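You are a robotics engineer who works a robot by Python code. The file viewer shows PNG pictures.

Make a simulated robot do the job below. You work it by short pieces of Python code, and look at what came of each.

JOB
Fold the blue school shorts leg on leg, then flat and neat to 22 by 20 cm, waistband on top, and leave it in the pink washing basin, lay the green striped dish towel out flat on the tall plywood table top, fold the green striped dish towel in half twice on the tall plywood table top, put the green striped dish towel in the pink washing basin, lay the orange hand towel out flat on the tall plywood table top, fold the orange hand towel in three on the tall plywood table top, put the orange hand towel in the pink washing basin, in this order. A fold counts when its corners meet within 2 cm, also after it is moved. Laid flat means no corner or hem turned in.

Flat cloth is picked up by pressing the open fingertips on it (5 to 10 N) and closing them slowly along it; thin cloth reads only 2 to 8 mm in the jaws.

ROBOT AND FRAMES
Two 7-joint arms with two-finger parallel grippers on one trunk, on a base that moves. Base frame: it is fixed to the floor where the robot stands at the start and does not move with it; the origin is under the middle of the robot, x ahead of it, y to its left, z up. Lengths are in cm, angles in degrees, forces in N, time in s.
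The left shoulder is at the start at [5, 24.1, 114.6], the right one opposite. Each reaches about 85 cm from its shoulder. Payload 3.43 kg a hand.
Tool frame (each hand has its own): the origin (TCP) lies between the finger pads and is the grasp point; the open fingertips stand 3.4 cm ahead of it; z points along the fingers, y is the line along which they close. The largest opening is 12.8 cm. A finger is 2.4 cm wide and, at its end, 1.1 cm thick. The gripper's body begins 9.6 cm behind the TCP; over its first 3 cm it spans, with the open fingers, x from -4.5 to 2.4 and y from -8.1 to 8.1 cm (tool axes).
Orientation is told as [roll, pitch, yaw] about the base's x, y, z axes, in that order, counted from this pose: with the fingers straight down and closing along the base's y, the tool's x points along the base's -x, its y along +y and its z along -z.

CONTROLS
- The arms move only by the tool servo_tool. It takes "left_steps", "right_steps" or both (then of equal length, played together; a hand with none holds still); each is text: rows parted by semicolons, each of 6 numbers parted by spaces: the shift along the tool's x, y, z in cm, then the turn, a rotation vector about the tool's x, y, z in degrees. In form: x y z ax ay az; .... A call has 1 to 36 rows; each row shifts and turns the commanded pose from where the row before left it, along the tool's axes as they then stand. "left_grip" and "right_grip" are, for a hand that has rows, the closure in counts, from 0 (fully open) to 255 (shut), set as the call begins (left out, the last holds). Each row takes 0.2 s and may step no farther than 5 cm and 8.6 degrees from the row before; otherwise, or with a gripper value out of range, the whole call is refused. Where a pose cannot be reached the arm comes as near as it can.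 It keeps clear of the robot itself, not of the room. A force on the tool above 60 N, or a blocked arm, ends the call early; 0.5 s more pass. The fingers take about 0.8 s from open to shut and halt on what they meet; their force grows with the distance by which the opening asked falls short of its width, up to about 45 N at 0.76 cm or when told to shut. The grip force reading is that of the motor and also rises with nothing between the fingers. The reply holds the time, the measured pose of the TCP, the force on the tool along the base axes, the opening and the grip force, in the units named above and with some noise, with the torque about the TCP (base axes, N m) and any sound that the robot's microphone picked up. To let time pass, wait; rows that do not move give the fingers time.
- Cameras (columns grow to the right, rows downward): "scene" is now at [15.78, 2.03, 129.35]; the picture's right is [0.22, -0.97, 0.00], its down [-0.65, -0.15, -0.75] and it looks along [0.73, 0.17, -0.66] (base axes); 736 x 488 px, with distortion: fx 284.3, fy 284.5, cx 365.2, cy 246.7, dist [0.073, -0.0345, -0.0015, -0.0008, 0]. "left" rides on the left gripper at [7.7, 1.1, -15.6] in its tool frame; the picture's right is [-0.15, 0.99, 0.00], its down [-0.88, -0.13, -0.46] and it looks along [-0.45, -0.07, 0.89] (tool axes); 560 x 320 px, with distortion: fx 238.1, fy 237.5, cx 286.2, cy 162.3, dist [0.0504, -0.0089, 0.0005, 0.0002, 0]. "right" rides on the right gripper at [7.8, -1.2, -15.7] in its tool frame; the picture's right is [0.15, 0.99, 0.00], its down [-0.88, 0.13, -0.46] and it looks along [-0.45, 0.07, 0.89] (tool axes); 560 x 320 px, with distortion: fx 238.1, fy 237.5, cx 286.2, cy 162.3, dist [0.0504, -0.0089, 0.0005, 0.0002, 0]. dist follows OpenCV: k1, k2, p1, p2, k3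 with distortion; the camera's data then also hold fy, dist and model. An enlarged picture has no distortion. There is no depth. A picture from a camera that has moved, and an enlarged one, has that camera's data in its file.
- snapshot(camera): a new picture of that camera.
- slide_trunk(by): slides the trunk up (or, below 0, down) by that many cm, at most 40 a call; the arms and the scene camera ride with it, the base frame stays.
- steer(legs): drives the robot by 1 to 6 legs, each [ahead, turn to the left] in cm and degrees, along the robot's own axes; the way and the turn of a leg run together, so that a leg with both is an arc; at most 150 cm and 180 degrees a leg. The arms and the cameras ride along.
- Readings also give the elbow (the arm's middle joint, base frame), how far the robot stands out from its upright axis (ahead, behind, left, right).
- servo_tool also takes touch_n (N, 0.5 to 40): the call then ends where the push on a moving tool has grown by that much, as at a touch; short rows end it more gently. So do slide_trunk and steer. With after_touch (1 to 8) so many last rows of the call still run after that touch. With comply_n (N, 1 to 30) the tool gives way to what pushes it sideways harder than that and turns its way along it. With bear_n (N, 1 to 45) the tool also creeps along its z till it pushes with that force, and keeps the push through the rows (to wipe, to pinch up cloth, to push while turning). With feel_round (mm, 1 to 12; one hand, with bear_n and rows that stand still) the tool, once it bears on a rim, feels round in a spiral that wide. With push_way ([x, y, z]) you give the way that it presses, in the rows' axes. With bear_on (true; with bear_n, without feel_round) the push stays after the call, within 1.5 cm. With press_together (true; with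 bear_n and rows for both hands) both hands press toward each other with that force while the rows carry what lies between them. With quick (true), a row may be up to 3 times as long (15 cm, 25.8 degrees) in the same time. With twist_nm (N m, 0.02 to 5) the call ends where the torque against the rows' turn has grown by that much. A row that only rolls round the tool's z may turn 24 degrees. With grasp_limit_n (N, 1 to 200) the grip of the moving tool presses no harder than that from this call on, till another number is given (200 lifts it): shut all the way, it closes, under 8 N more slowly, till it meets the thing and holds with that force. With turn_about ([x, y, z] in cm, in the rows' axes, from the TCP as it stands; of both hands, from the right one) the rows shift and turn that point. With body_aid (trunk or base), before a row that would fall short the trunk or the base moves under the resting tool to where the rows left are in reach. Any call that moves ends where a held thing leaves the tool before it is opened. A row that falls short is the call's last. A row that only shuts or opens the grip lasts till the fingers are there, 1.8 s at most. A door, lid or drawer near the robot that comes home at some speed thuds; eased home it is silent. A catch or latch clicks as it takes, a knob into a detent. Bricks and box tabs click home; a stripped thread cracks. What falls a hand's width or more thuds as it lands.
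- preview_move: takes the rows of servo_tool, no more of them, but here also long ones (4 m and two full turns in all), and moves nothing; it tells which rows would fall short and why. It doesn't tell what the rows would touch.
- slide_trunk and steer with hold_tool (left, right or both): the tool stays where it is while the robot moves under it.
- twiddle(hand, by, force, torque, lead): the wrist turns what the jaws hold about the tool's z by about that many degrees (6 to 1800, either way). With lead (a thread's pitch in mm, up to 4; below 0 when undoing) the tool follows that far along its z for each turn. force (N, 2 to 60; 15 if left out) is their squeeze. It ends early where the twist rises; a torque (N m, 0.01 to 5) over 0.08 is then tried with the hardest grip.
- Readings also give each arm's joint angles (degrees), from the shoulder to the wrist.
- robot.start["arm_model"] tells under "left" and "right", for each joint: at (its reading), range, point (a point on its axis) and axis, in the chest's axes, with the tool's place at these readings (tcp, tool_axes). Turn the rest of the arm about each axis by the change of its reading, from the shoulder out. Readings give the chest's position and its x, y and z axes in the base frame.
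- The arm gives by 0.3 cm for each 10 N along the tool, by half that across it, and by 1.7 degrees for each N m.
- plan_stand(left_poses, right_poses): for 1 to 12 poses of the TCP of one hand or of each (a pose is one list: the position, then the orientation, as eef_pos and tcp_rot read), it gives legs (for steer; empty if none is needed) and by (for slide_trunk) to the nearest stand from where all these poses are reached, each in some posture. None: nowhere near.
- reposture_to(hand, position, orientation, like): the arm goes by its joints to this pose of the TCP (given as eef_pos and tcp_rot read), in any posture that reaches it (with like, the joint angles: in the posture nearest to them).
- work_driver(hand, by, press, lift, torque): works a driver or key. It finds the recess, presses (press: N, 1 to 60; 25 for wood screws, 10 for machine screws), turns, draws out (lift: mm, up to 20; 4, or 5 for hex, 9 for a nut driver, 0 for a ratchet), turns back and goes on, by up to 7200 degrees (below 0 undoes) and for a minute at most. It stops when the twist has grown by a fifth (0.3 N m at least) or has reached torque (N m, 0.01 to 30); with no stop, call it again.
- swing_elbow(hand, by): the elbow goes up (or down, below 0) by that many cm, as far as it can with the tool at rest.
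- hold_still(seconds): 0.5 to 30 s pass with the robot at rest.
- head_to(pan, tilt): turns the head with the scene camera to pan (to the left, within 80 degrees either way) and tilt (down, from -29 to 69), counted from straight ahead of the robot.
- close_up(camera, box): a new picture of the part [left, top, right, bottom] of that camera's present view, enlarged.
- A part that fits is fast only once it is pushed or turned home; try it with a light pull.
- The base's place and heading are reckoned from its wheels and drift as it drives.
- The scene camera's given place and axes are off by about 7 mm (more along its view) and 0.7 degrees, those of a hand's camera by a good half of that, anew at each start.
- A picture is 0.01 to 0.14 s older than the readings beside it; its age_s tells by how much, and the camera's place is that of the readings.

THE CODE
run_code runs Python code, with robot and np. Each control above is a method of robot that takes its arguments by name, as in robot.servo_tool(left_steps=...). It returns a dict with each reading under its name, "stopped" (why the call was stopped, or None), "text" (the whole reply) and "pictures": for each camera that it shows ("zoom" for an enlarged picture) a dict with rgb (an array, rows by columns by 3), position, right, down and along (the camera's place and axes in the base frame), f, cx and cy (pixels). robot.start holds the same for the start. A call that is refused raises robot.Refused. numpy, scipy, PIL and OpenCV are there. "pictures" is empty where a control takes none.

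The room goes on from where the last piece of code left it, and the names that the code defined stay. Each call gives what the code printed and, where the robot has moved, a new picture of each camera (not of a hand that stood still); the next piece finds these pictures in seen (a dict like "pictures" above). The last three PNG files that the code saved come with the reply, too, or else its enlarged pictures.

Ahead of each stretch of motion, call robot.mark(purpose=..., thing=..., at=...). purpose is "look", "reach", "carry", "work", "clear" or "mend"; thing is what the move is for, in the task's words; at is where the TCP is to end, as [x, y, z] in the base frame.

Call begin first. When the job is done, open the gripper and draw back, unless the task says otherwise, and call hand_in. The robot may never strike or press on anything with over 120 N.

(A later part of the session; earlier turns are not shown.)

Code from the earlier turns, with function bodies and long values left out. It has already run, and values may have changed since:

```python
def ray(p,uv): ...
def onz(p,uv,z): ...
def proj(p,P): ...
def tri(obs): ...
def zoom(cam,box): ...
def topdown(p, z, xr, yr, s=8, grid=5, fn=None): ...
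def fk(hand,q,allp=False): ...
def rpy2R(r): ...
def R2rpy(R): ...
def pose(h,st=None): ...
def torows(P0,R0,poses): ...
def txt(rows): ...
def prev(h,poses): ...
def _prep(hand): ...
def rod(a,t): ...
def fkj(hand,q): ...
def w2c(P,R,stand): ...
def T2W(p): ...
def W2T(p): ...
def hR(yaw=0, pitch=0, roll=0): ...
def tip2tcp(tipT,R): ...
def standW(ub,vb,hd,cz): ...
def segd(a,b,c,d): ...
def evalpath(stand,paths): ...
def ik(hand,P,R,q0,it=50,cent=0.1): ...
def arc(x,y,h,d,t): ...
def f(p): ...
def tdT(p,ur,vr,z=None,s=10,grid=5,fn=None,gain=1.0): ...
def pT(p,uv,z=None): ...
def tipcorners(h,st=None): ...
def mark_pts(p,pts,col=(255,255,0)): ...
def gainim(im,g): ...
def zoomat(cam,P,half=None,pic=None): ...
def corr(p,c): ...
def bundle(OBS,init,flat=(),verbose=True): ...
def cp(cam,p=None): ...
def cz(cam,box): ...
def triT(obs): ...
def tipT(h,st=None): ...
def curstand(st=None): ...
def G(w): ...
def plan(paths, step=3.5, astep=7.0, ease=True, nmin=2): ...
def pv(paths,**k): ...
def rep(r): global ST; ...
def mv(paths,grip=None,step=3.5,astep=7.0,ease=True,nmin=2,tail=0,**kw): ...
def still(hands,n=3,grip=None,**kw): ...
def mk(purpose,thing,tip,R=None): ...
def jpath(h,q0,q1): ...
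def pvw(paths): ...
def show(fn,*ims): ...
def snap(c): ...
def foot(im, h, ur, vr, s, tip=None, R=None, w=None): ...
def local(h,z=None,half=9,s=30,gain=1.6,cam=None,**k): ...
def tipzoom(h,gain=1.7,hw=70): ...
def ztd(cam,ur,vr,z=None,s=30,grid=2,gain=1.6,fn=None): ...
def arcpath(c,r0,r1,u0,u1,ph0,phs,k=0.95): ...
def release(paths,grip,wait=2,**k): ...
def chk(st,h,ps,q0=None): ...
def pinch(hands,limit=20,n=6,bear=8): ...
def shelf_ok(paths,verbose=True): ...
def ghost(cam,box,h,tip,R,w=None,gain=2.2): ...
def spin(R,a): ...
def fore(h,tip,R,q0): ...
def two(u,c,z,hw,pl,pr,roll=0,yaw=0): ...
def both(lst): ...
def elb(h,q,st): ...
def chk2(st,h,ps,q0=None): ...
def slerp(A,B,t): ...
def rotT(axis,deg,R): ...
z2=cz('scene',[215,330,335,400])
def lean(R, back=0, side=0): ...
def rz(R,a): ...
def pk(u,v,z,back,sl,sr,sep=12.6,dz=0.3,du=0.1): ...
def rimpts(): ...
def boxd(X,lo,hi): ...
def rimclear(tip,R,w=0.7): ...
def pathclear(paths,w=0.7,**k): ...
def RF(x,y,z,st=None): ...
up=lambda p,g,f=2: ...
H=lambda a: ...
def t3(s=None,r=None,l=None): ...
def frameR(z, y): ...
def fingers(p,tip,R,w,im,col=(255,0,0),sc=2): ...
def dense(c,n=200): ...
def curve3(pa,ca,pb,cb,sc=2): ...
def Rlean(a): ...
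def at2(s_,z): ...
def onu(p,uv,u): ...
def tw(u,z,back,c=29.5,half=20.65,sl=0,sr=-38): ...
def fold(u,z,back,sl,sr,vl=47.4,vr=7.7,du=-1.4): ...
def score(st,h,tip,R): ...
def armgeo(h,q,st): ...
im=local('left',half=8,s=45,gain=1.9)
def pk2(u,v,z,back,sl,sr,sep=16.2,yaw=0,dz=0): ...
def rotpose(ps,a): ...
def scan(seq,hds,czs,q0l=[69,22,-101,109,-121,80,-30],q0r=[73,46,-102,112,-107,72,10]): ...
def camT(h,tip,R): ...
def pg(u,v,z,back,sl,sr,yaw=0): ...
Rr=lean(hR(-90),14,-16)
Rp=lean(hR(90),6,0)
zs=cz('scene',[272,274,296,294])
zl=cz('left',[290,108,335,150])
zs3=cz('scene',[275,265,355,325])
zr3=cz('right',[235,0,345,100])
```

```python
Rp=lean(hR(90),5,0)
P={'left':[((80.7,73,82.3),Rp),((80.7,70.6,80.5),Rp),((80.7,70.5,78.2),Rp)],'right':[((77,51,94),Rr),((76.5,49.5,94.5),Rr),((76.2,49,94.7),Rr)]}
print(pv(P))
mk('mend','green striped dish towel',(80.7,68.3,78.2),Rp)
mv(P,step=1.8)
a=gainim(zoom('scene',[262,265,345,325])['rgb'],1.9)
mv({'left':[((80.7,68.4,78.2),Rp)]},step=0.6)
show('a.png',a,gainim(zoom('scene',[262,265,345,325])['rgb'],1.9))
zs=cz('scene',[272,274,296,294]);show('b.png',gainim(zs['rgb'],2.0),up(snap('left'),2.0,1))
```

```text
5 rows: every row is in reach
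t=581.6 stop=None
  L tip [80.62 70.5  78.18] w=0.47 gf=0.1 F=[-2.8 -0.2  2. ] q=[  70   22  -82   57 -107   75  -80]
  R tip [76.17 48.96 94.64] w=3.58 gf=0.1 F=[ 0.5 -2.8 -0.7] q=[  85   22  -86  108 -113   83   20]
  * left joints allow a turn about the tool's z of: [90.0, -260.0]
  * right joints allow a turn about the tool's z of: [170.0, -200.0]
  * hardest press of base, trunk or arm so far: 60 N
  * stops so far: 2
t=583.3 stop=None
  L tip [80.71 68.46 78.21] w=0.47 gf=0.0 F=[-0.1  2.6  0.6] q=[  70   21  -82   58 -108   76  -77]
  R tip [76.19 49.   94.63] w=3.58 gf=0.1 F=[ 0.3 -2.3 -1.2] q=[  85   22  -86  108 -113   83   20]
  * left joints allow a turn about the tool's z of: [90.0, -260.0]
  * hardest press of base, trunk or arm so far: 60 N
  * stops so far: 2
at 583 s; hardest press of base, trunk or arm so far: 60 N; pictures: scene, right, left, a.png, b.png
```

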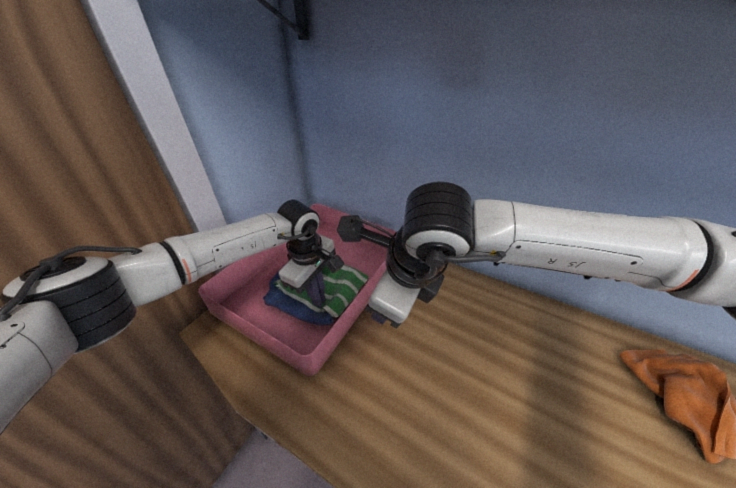

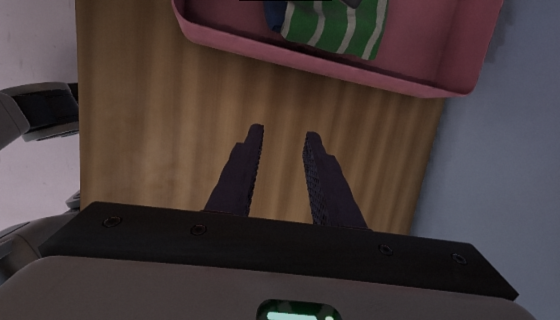

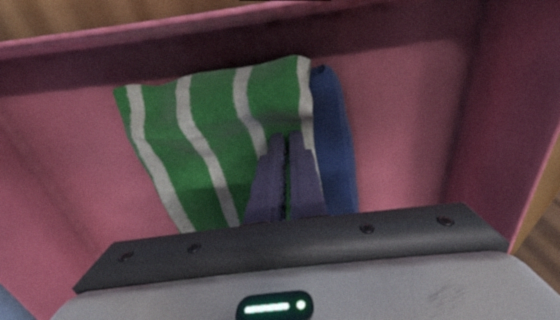

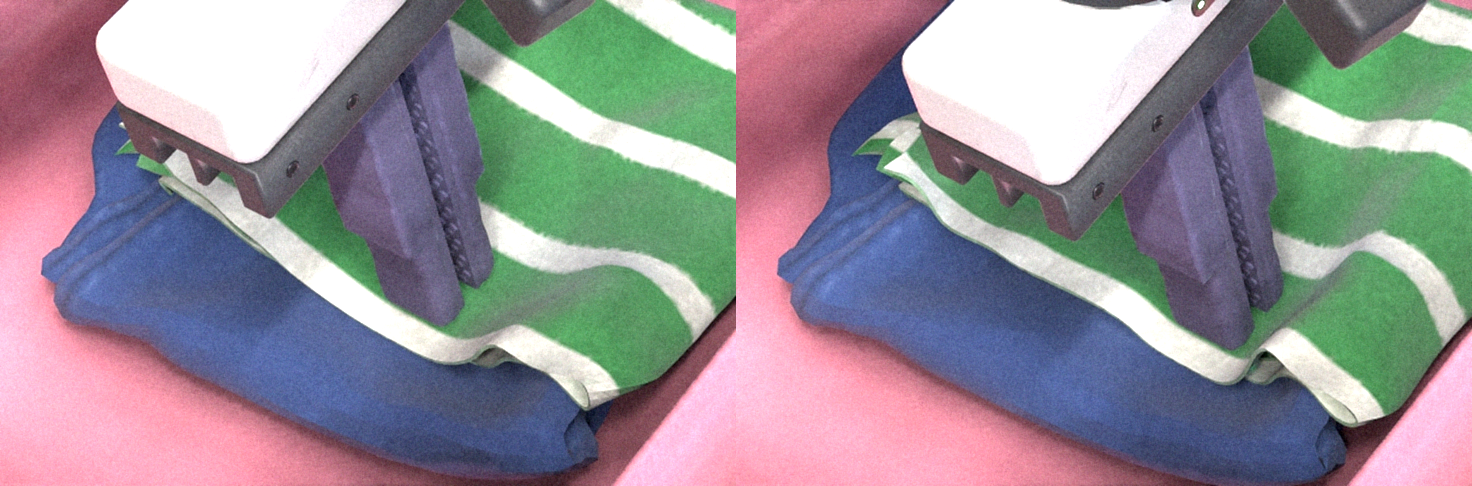

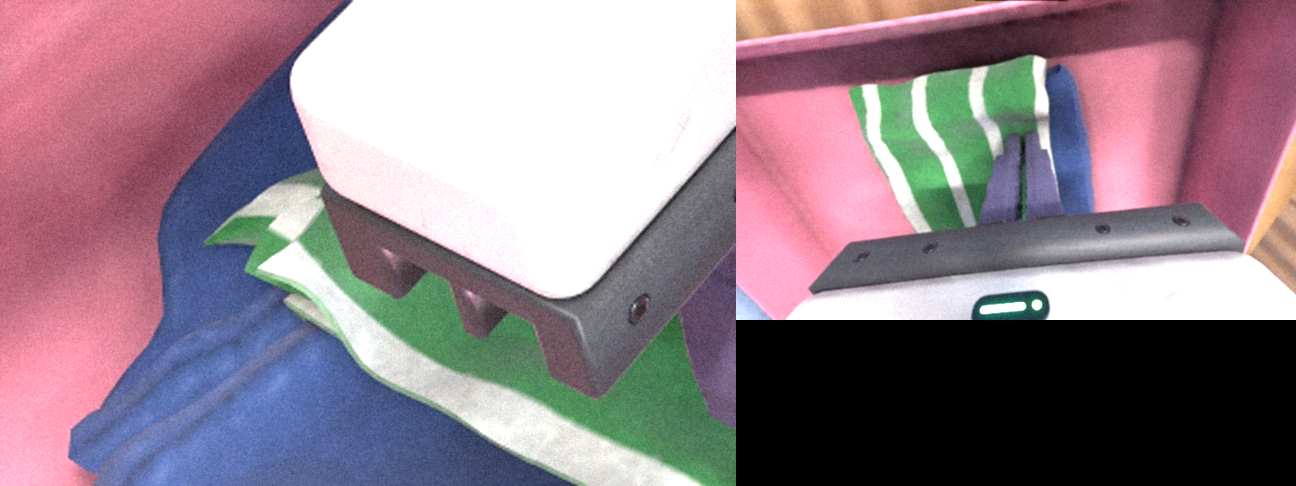

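```python
Rw=lean(hR(90),18,0)
P={'left':[((80.7,68.5,81.3),Rp),((80.9,74,83.5),lean(hR(90),11,0)),((81.2,81.0,82.5),Rw)]}
print(pv(P),pathclear(P,w=6.5))
mk('mend','green striped dish towel',(82.7,83.1,78.9),Rw)
mv({'left':P['left'][:1]},step=2,ease=False)
mv({'left':P['left'][1:]},grip={'left':6.5},step=2.5)
zs=cz('scene',[270,274,298,298]);zl=cz('left',[270,95,345,160])
show('a.png',gainim(zs['rgb'],2.0),gainim(zl['rgb'],2.0));print(W2T(zl['position']))
```

```text
6 rows: every row is in reach {'left': [np.float64(8.0), np.float64(8.9), np.float64(9.0), np.float64(9.0), np.float64(8.7), np.float64(8.5)]}
t=584.1 stop=None
  L tip [80.76 68.5  81.32] w=0.47 gf=0.2 F=[-2.2 -0.8 -0.9] q=[  72   22  -82   61 -106   79  -76]
  R tip [76.2  48.99 94.63] w=3.58 gf=0.2 F=[ 0.1 -2.1 -1.5] q=[  85   22  -86  108 -113   83   20]
  * left joints allow a turn about the tool's z of: [90.0, -270.0]
  * hardest press of base, trunk or arm so far: 60 N
  * stops so far: 2
t=586.7 stop=None
  L tip [81.18 80.9  82.48] w=6.50 gf=0.0 F=[ 0.1  0.7 -0.5] q=[  70   36  -76   61 -104   65  -92]
  R tip [76.19 49.   94.63] w=3.58 gf=0.0 F=[ 1.1 -2.3  0.3] q=[  85   21  -86  108 -113   83   20]
  * left joints allow a turn about the tool's z of: [80.0, -270.0]
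  * hardest press of base, trunk or arm so far: 60 N
  * stops so far: 2
[ 74.08083992  72.84992412 100.88145664]
at 587 s; hardest press of base, trunk or arm so far: 60 N; pictures: scene, left, a.png
```

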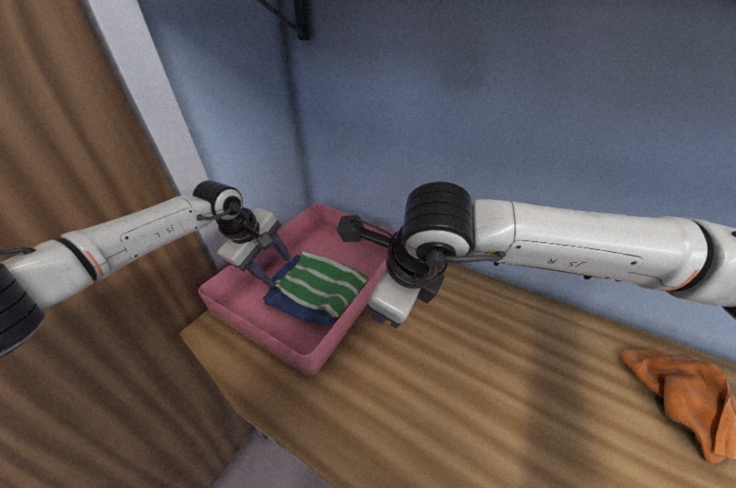

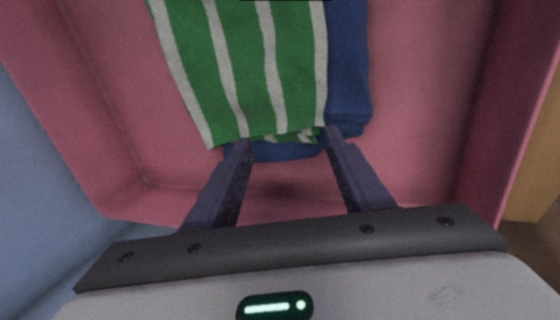

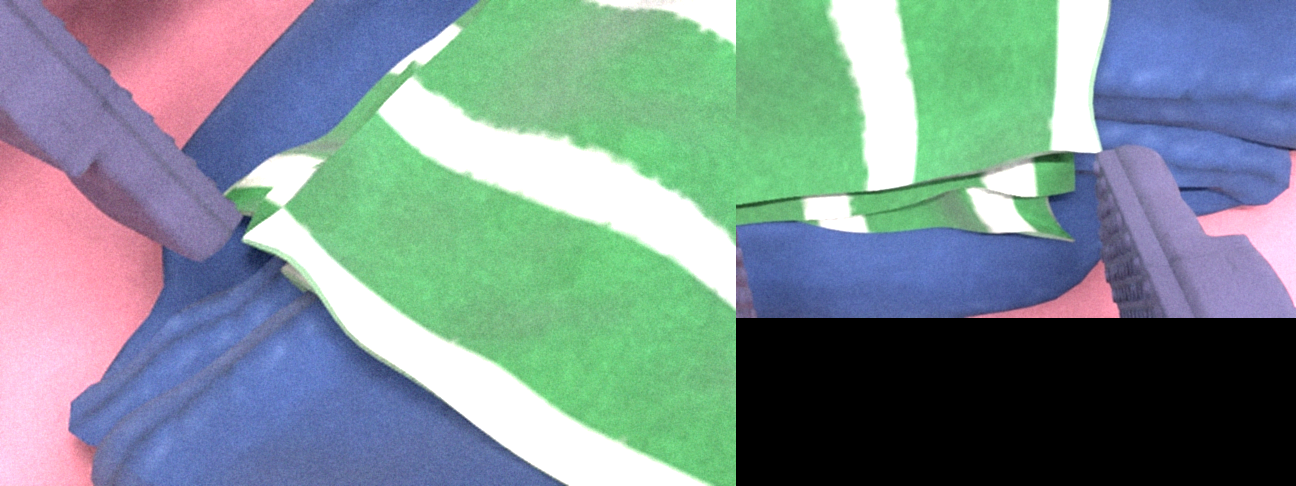

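```python
for nm,a,b in (('top',(243,240),(1101,152)),('ridge end',(72,420),(1288,165)),('ridge',(200,310),(1180,188))):
    print(nm,triT([(zs,a),(zl,(b[0]-736,b[1]))]))
for nm,b in (('second',(1075,191)),('third',(1075,240))): print(nm,[pT(zl,(b[0]-736,b[1]),z) for z in (78.3,78.8)])
print('bend',[pT(zs,(281,270),z) for z in (78.0,78.5)])
show('a.png',gainim(zoom('scene',[277,282,289,292])['rgb'],2.3))
```

```text
top (array([78.15, 80.17, 80.36]), array([0.01, 0.01]))
ridge end (array([74.83, 81.48, 78.11]), array([0.13, 0.13]))
ridge (array([77.19, 81.25, 78.76]), array([0.39, 0.39]))
second [array([[79.15, 81.75, 78.3 ]]), array([[79.03, 81.55, 78.8 ]])]
third [array([[79.24, 82.87, 78.3 ]]), array([[79.12, 82.64, 78.8 ]])]
bend [array([[79.26, 80.9 , 78.  ]]), array([[78.98, 80.52, 78.5 ]])]
at 587 s; hardest press of base, trunk or arm so far: 60 N; pictures: a.png
```

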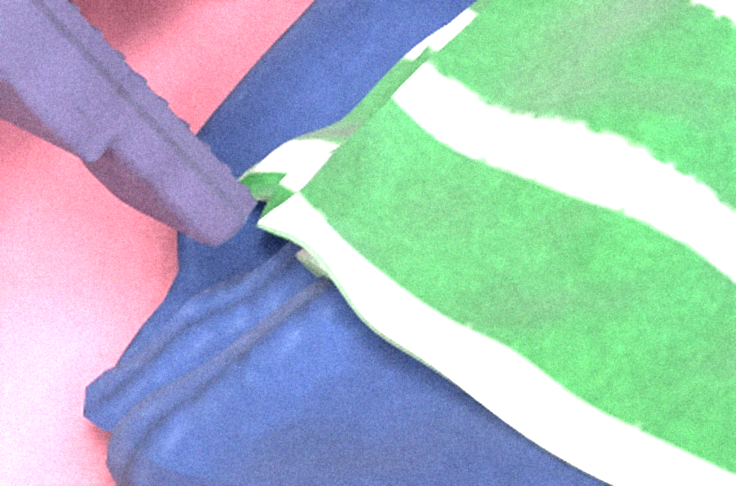

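```python
mv({'left':[((80.6,81.1,80.6),Rw),((81.2,81.1,78.75),Rw),((82.65,81.1,78.7),Rw)]},step=0.9)
a=gainim(zoom('scene',[270,274,298,298])['rgb'],2.0);b=gainim(zoom('left',[270,100,350,160])['rgb'],2.0)
show('a.png',a,b)
mv({'left':[((82.8,82.9,78.75),Rw)]},step=0.5)
zs=cz('scene',[270,274,298,298]);zl=cz('left',[270,90,350,155])
show('b.png',gainim(zs['rgb'],2.0),gainim(zl['rgb'],2.0))
```

```text
t=589.2 stop=None
  L tip [82.61 81.26 78.66] w=6.50 gf=0.3 F=[-2.2  0.8  2.5] q=[  68   30  -77   50 -104   61  -97]
  R tip [76.19 48.99 94.63] w=3.58 gf=0.0 F=[ 1.1 -2.3  0.3] q=[  85   22  -86  108 -113   83   20]
  * left joints allow a turn about the tool's z of: [70.0, -270.0]
  * hardest press of base, trunk or arm so far: 60 N
  * stops so far: 2
t=590.6 stop=None
  L tip [82.81 82.86 78.7 ] w=6.50 gf=0.0 F=[-0.3 -1.9  0.2] q=[  68   29  -76   45 -102   61 -102]
  R tip [76.19 49.   94.63] w=3.58 gf=0.0 F=[ 1.1 -2.3  0.3] q=[  85   22  -86  108 -113   83   20]
  * left joints allow a turn about the tool's z of: [70.0, -280.0]
  * hardest press of base, trunk or arm so far: 60 N
  * stops so far: 2
at 591 s; hardest press of base, trunk or arm so far: 60 N; pictures: scene, left, a.png, b.png
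```

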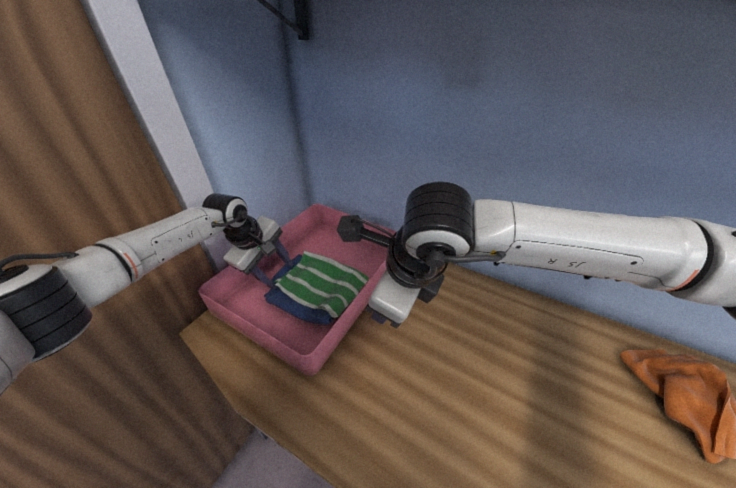

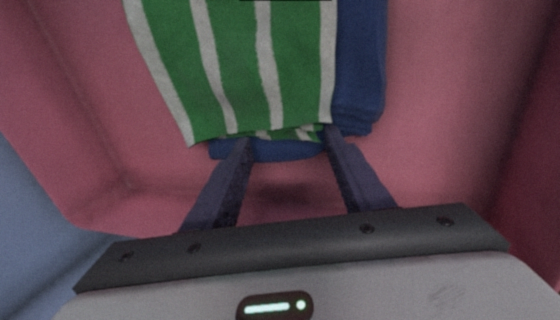

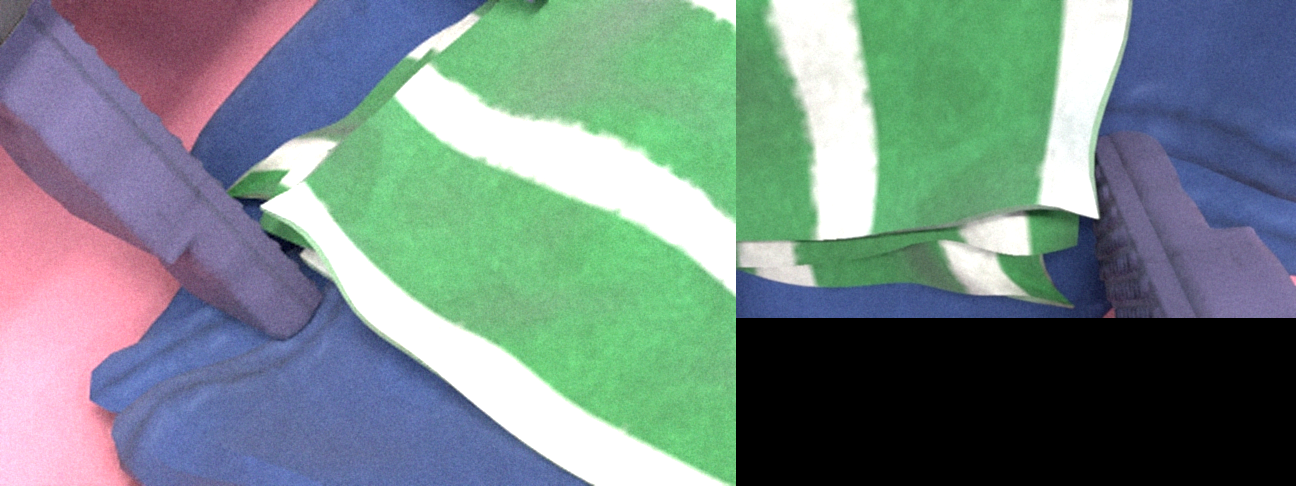

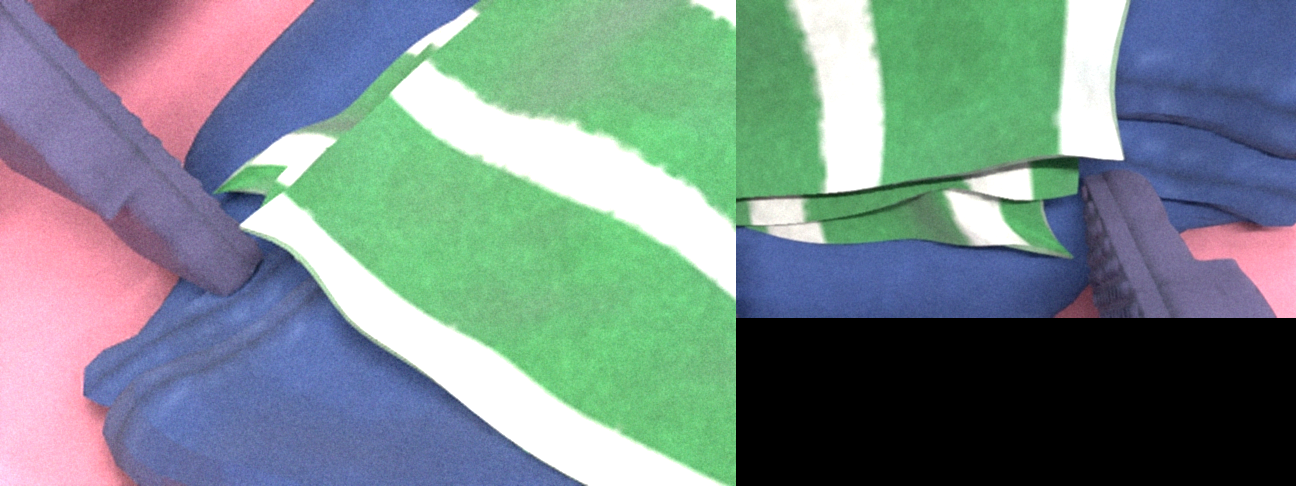

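```python
mk('mend','green striped dish towel',(80.5,82.5,86),Rw)
mv({'left':[((82.4,82.9,80.5),Rw),((80.5,82.5,86),Rw)]},step=2)
zs=cz('scene',[305,290,355,328]);zr=cz('right',[255,0,335,60])
show('a.png',gainim(zs['rgb'],2.1),gainim(zr['rgb'],2.4))
show('b.png',ztd('left',(72,98),(66,90),z=79,s=26,gain=2.0),ztd('scene',(72,98),(58,88),z=79,s=26,gain=2.0))
print(W2T(zr['position']))
```

```text
t=591.9 stop=None
  L tip [80.46 82.46 86.05] w=6.50 gf=0.0 F=[ 0.1  1.2 -0.6] q=[  73   39  -76   63 -103   69  -93]
  R tip [76.2  48.99 94.63] w=3.58 gf=0.2 F=[ 1.1 -2.2  0.3] q=[  85   22  -86  108 -113   83   20]
  * left joints allow a turn about the tool's z of: [80.0, -270.0]
  * hardest press of base, trunk or arm so far: 60 N
  * stops so far: 2
[ 70.22325881  51.08545992 114.34321596]
at 592 s; hardest press of base, trunk or arm so far: 60 N; pictures: scene, left, a.png, b.png
```

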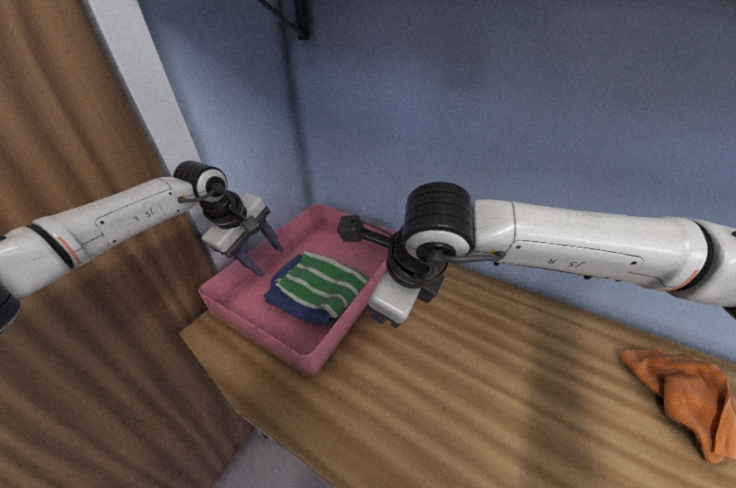

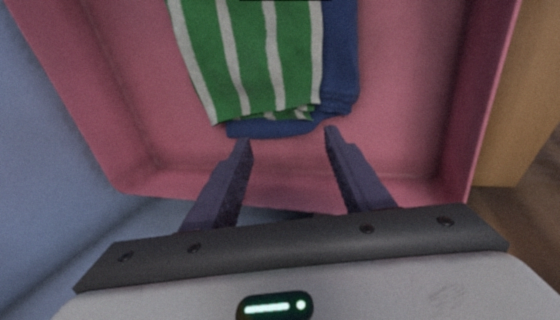

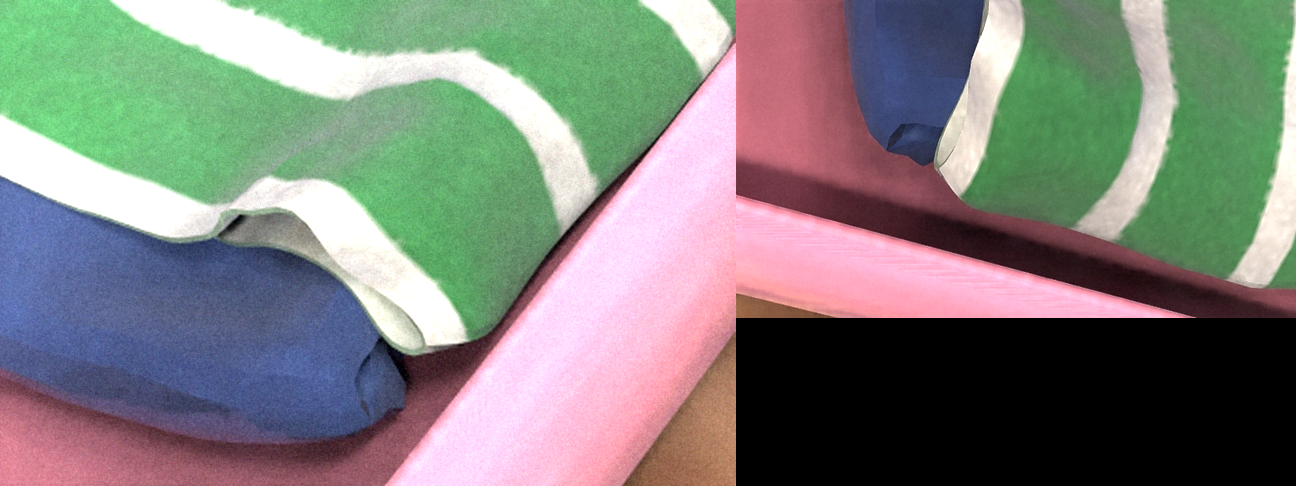

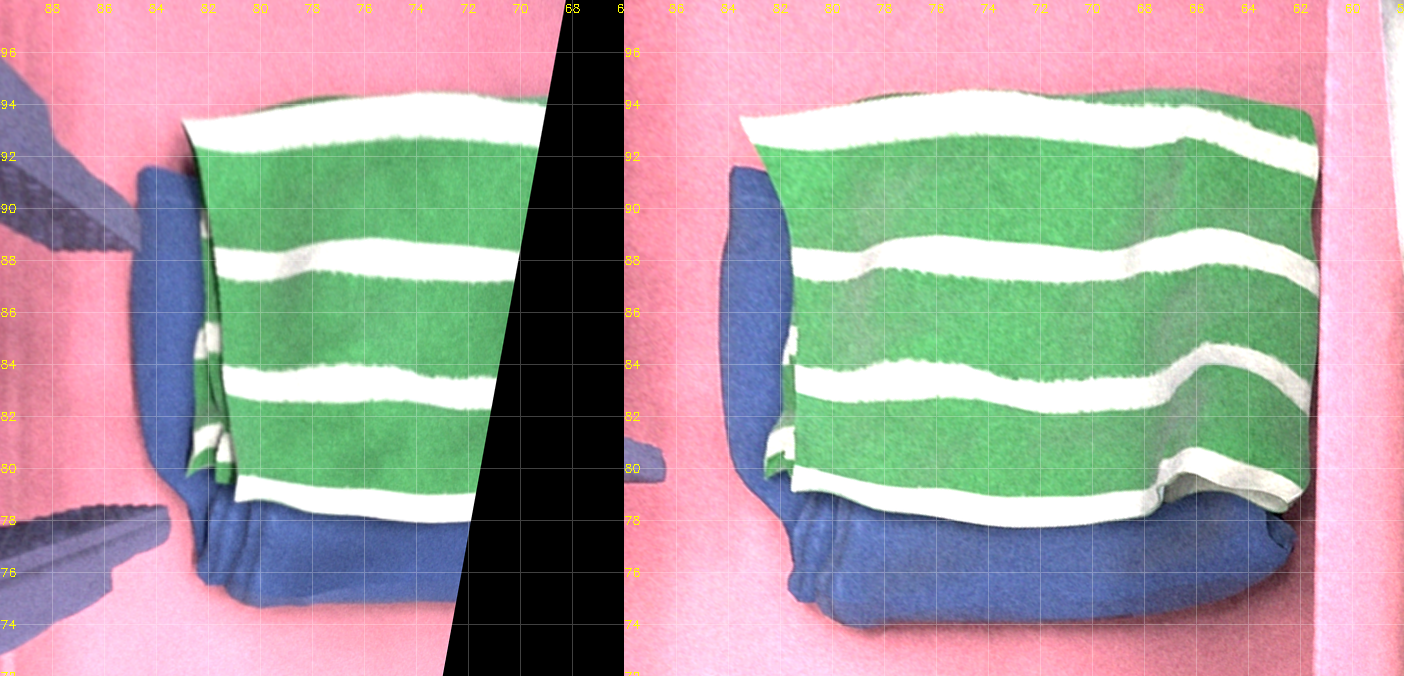

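```python
zs=cz('scene',[268,266,304,296]);zl=cz('left',[262,88,342,136])
show('a.png',gainim(zs['rgb'],2.0),gainim(zl['rgb'],2.0))
```

```text
at 592 s; hardest press of base, trunk or arm so far: 60 N; pictures: a.png
```

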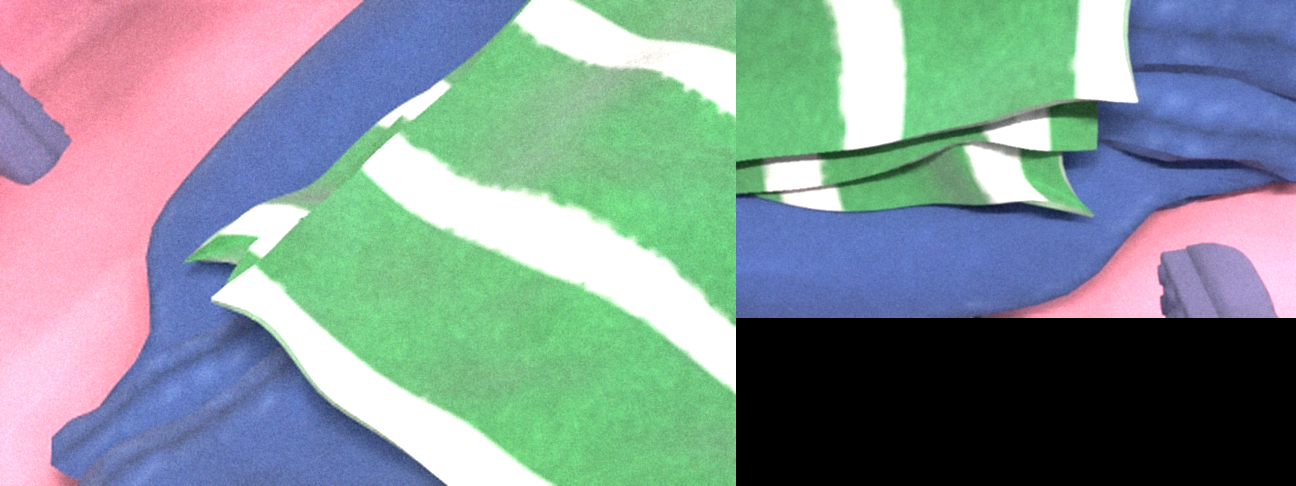

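```python
for nm,a,b in (('top',(212,300),(1137,102)),('third',(185,262),(1094,216)),('third band a',(218,235),(1030,202)),('third band b',(260,207),(990,202)),('second band',(248,250),(1053,151)),('second',(226,285),(1098,150)),('third stripe2',(378,124),(843,210))):
    print(nm,triT([(zs,a),(zl,(b[0]-736,b[1]))]))
_=curve3(zs,[(150,330),(148,250),(165,205),(220,135)],zl,[(1200-736,200),(1152-736,212),(1125-736,245),(1085-736,283),(1020-736,305),(960-736,318)],sc=1)
```

```text
top (array([78.52, 80.71, 79.97]), array([0.03, 0.03]))
third (array([79.81, 83.04, 78.39]), array([0.06, 0.06]))
third band a (array([80.72, 82.78, 78.52]), array([0.14, 0.14]))
third band b (array([81.57, 82.72, 78.44]), array([0.02, 0.02]))
second band (array([80.19, 81.64, 79.14]), array([0.04, 0.04]))
second (array([79.57, 81.77, 78.68]), array([0.09, 0.09]))
third stripe2 (array([84.84, 83.  , 77.51]), array([0.05, 0.05]))
(150, 330) [79.1  83.58 76.91] [0. 0.]
(148, 250) [80.41 84.8  77.17] [0. 0.]
(165, 205) [81.09 84.84 77.78] [0. 0.]
(220, 135) [82.64 84.96 78.15] [0.11 0.11]
at 592 s; hardest press of base, trunk or arm so far: 60 N; pictures: none, as the robot has not moved
```

```python
Rp=lean(hR(90),5,-3)
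P={'left':[((80.9,84.6,82),Rp),((81.0,84.9,79.5),Rp),((81.0,84.8,77.95),Rp)]}
P2={'left':[((81.0,82.9,78.0),Rp),((81.0,81.7,78.75),Rp),((81.0,80.3,79.15),Rp)]}
print(pv({'left':P['left']+P2['left']}),pathclear(P))
mk('mend','green striped dish towel',(81,82.3,77.6),Rp)
mv(P,grip={'left':0.0},step=1.4,grasp_limit_n=15)
mv(P2,step=0.7)
zs=cz('scene',[266,268,306,298]);zl=cz('left',[245,95,330,165])
show('a.png',gainim(zs['rgb'],2.0),gainim(zl['rgb'],2.0))
```

```text
6 rows: left hand would fall short: row 4 (row 4: the arm is stretched; short by 0.9 cm and 0.0 degrees; another posture of the arm reaches the last pose; with body_aid the robot looks for a place from which the rows are in reach) {'left': [np.float64(8.1), np.float64(7.0), np.float64(6.4), np.float64(6.1), np.float64(6.2)]}
t=593.8 stop=None
  L tip [80.96 84.82 79.15] w=4.10 gf=0.1 F=[-0.6  0.7  1.3] q=[  75   10  -79    8 -100   71 -116]
  R tip [76.18 49.01 94.66] w=3.58 gf=0.2 F=[ 0.1 -1.4  0.3] q=[  85   21  -86  108 -112   83   20]
  * left hand out of reach, approached as far as the arm can: row 7 (row 7: the arm is stretched; short by 0.6 cm and 0.0 degrees)
  * left joints allow a turn about the tool's z of: [60.0, -290.0]
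  * hardest press of base, trunk or arm so far: 60 N
  * stops so far: 2
t=596.4 stop=None
  L tip [80.95 80.29 79.15] w=0.00 gf=7.8 F=[-1.1  2.1 -0.9] q=[  72   21  -80   38 -106   74  -97]
  R tip [76.2  48.99 94.62] w=3.58 gf=0.2 F=[ 0.9 -2.1  2.2] q=[  85   21  -86  108 -112   83   20]
  * left joints allow a turn about the tool's z of: [70.0, -270.0]
  * hardest press of base, trunk or arm so far: 60 N
  * stops so far: 2
at 596 s; hardest press of base, trunk or arm so far: 60 N; pictures: scene, left, a.png
```

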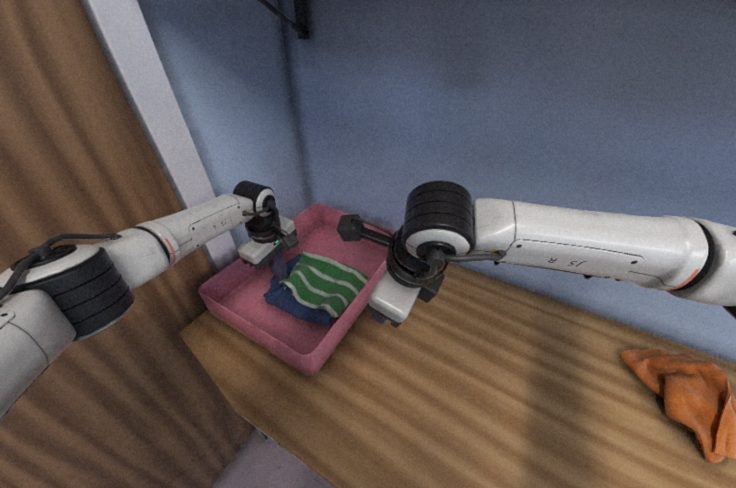

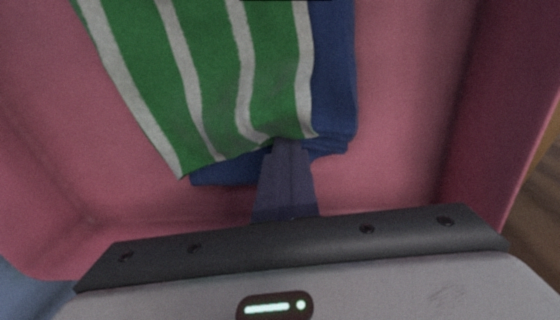

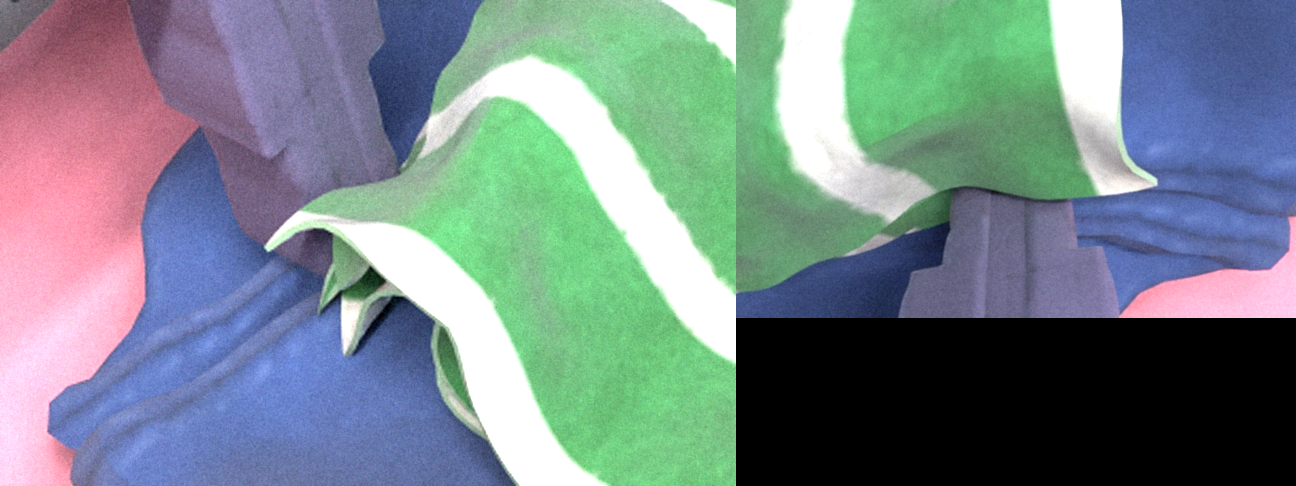

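```python
print('top',triT([(zs,(267,248)),(zl,(1157-736,183))]))
for nm,px in (('bottom tip',(347,353)),('bottom bend',(342,295)),('green A',(321,313)),('green B',(336,290))):
    print(nm,[tuple(map(float,pT(zs,px,z))) for z in (78.2,78.7,79.2,79.7,80.2)])
z2=cz('scene',[278,277,296,293]);im=gainim(z2['rgb'],2.2).copy()
fingers(z2,tipT('left'),pose('left')[1],0.0,im,sc=1)
show('a.png',im)
show('b.png',gainim(zoom('scene',[250,235,375,335])['rgb'],1.8))
```

```text
top (array([78.16, 78.48, 82.1 ]), array([0.01, 0.01]))
Traceback (most recent call last):
  File "code274", line 3, in <module>
    print(nm,[tuple(map(float,pT(zs,px,z))) for z in (78.2,78.7,79.2,79.7,80.2)])
              ~~~~~^^^^^^^^^^^^^^^^^^^^^^^^
TypeError: only length-1 arrays can be converted to Python scalars
at 596 s; hardest press of base, trunk or arm so far: 60 N; pictures: none, as the robot has not moved
```

```python
for nm,px in (('bottom tip',(347,353)),('bottom bend',(342,295)),('green A',(321,313)),('green B',(336,290))):
    print(nm,[pT(zs,px,z)[0].tolist() for z in (78.2,78.7,79.2,79.7,80.2)])
z2=cz('scene',[278,277,296,293]);im=gainim(z2['rgb'],2.2).copy()
fingers(z2,tipT('left'),pose('left')[1],0.0,im,sc=1)
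show('a.png',im)
show('b.png',gainim(zoom('scene',[250,235,375,335])['rgb'],1.8))
```

```text
bottom tip [[79.22, 78.52, 78.2], [78.95, 78.16, 78.7], [78.67, 77.8, 79.2], [78.4, 77.43, 79.7], [78.12, 77.07, 80.2]]
bottom bend [[80.22, 79.53, 78.2], [79.93, 79.16, 78.7], [79.65, 78.79, 79.2], [79.37, 78.42, 79.7], [79.09, 78.05, 80.2]]
green A [[79.7, 79.57, 78.2], [79.42, 79.2, 78.7], [79.14, 78.82, 79.2], [78.86, 78.45, 79.7], [78.59, 78.08, 80.2]]
green B [[80.25, 79.7, 78.2], [79.97, 79.33, 78.7], [79.69, 78.96, 79.2], [79.4, 78.59, 79.7], [79.12, 78.22, 80.2]]
at 596 s; hardest press of base, trunk or arm so far: 60 N; pictures: a.png, b.png
```

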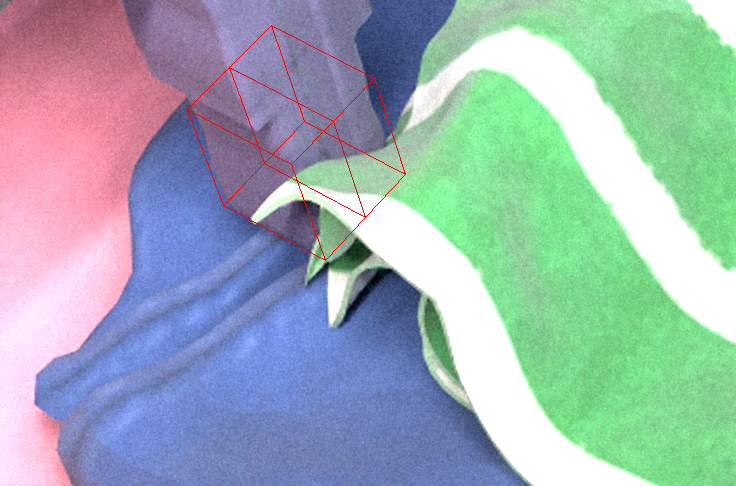

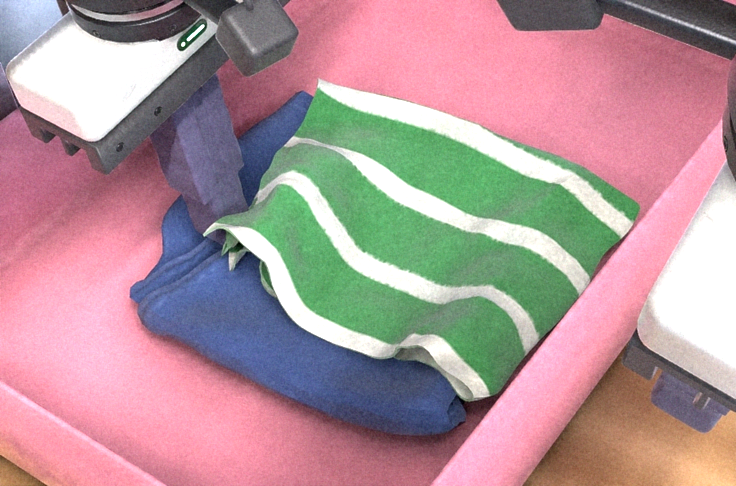

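```python
Rq=lean(hR(90),5,-18)
P={'left':[((80.7,79.5,79.3),lean(hR(90),5,-11)),((80.45,78.55,79.15),Rq)]}
print(pv(P))
mv(P,step=0.6,astep=4)
z2=cz('scene',[274,272,304,298]);im=gainim(z2['rgb'],2.2).copy()
fingers(z2,tipT('left'),pose('left')[1],0.0,im,sc=1)
show('a.png',im,tipzoom('left',2.0,45))
```

```text
4 rows: every row is in reach
t=597.8 stop=None
  L tip [80.53 78.65 79.18] w=0.00 gf=7.5 F=[-1.5  2.9 -0.8] q=[  73   22  -89   56 -120   76  -74]
  R tip [76.2  49.   94.63] w=3.58 gf=0.1 F=[ 1.  -2.1  2.2] q=[  85   21  -86  108 -112   83   20]
  * left joints allow a turn about the tool's z of: [100.0, -260.0]
  * hardest press of base, trunk or arm so far: 60 N
  * stops so far: 2
at 598 s; hardest press of base, trunk or arm so far: 60 N; pictures: scene, left, a.png
```

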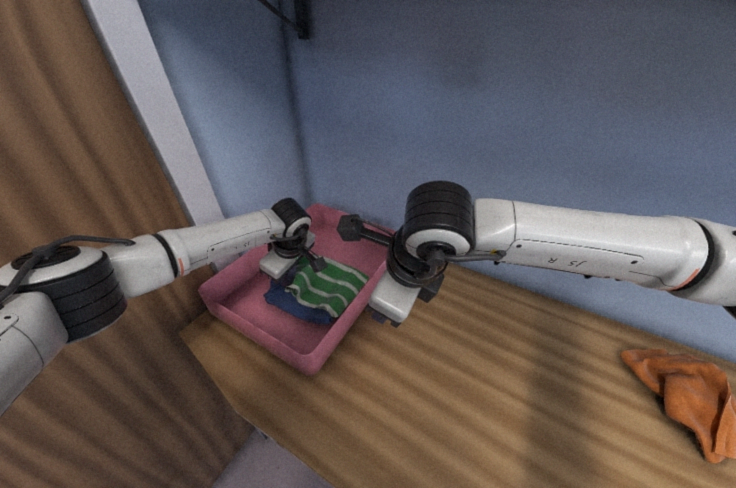

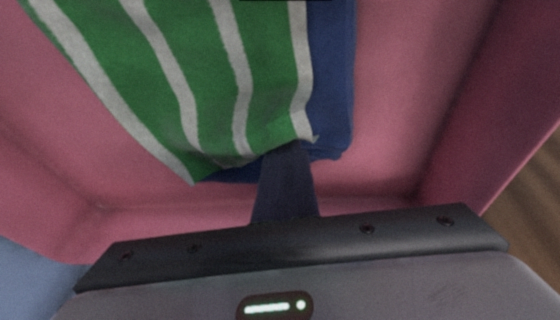

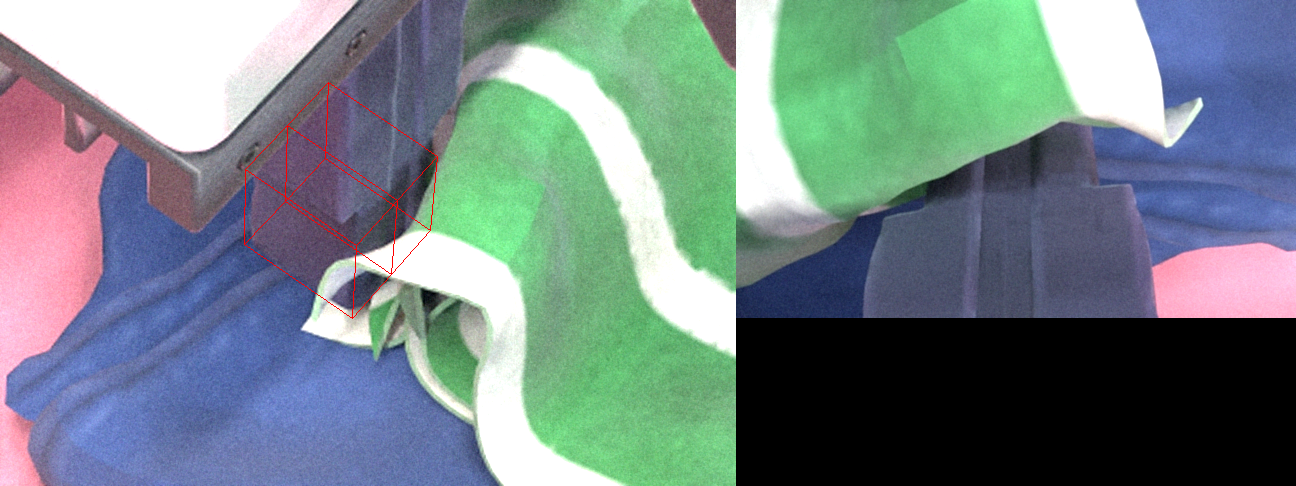

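```python
print([pT(z2,(302,328),z)[0].tolist() for z in (78.0,78.3,78.6)])
mv({'left':[((80.5,78.65,78.3),Rq)]},step=0.5,ease=False)
z2=cz('scene',[272,272,302,298]);a=gainim(z2['rgb'],2.2).copy()
mv({'left':[((80.75,80.4,78.3),Rq)]},step=0.6,ease=False)
z3=cz('scene',[270,270,300,296]);b=gainim(z3['rgb'],2.2).copy()
show('a.png',a,b)
```

```text
[[79.24, 78.65, 78.0], [79.08, 78.43, 78.3], [78.92, 78.21, 78.6]]
t=598.4 stop=None
  L tip [80.45 78.58 78.32] w=0.00 gf=7.4 F=[-1.2 -0.5 -0.4] q=[  72   21  -89   54 -120   75  -75]
  R tip [76.2  49.   94.63] w=3.58 gf=0.0 F=[ 0.9 -2.1  2.2] q=[  85   21  -86  108 -112   83   20]
  * left joints allow a turn about the tool's z of: [100.0, -260.0]
  * hardest press of base, trunk or arm so far: 60 N
  * stops so far: 2
t=599.6 stop=None
  L tip [80.72 80.44 78.3 ] w=0.00 gf=7.8 F=[-2.1  0.7 -0.5] q=[  72   21  -88   51 -119   73  -78]
  R tip [76.2  49.   94.63] w=3.58 gf=0.0 F=[ 0.6 -1.8  2.3] q=[  85   22  -86  108 -112   83   20]
  * left joints allow a turn about the tool's z of: [90.0, -260.0]
  * hardest press of base, trunk or arm so far: 60 N
  * stops so far: 2
at 600 s; hardest press of base, trunk or arm so far: 60 N; pictures: scene, left, a.png
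```

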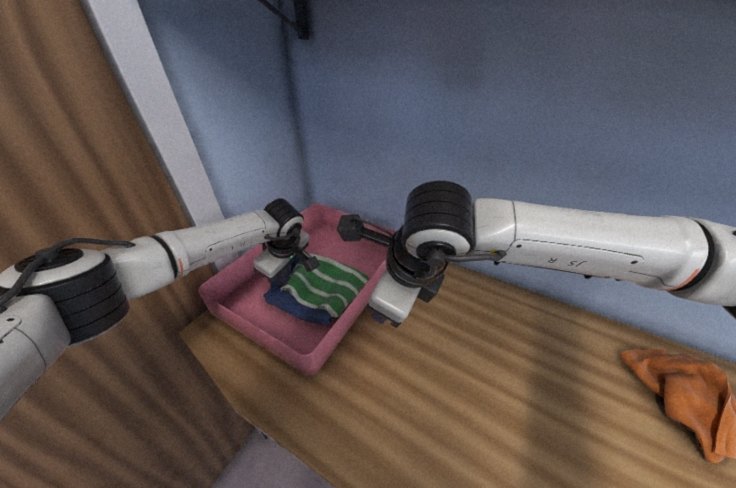

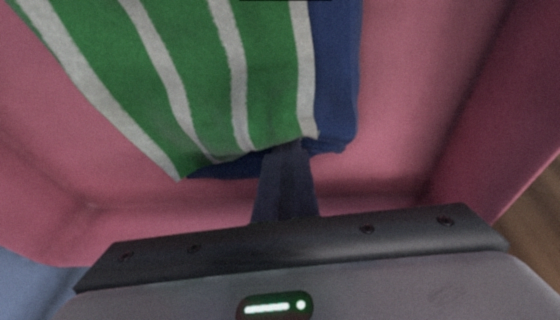

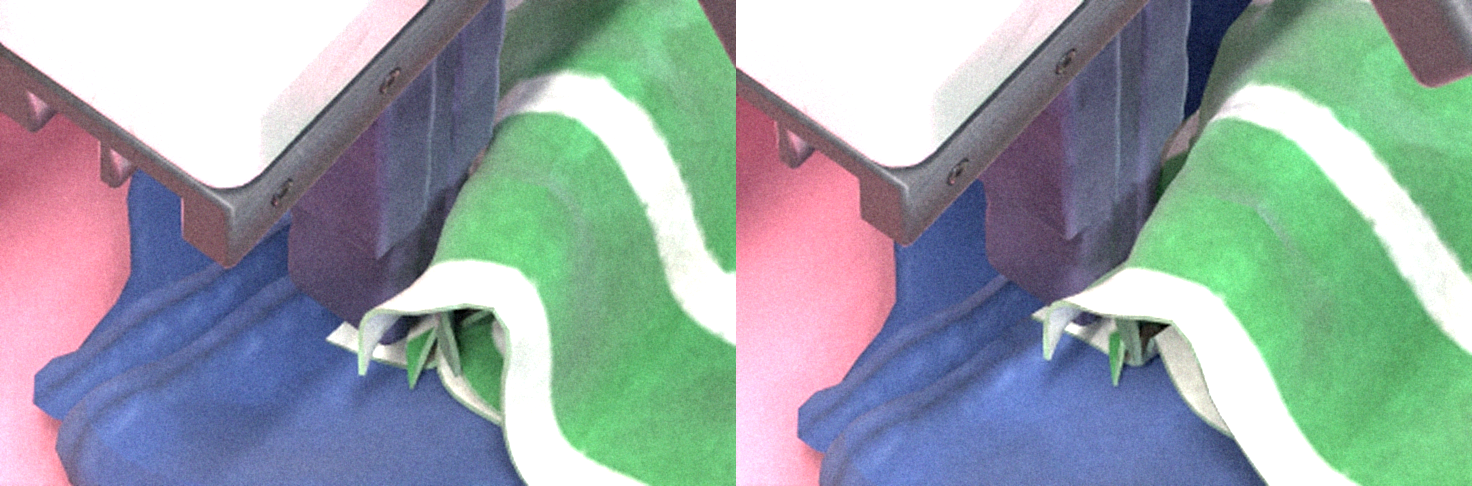

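```python
Rq2=lean(hR(90),7,-14)
P={'left':[((80.9,82.1,78.15),Rq2)]};print(pv({'left':P['left']+[((80.9,85,80.5),lean(hR(90),12,-8))]}))
mv(P,step=0.6,ease=False,astep=3)
z3=cz('scene',[268,268,298,294]);b=gainim(z3['rgb'],2.2).copy()
show('a.png',b,tipzoom('left',2.0,45))
```

```text
3 rows: every row is in reach
t=600.6 stop=None
  L tip [80.93 82.06 78.11] w=0.00 gf=7.2 F=[ 0.9 -0.   1.4] q=[  72   23  -86   48 -116   70  -84]
  R tip [76.2  48.99 94.63] w=3.58 gf=0.0 F=[ 0.7 -2.2  2.6] q=[  85   22  -86  108 -112   83   20]
  * left joints allow a turn about the tool's z of: [90.0, -270.0]
  * hardest press of base, trunk or arm so far: 60 N
  * stops so far: 2
at 601 s; hardest press of base, trunk or arm so far: 60 N; pictures: scene, left, a.png
```

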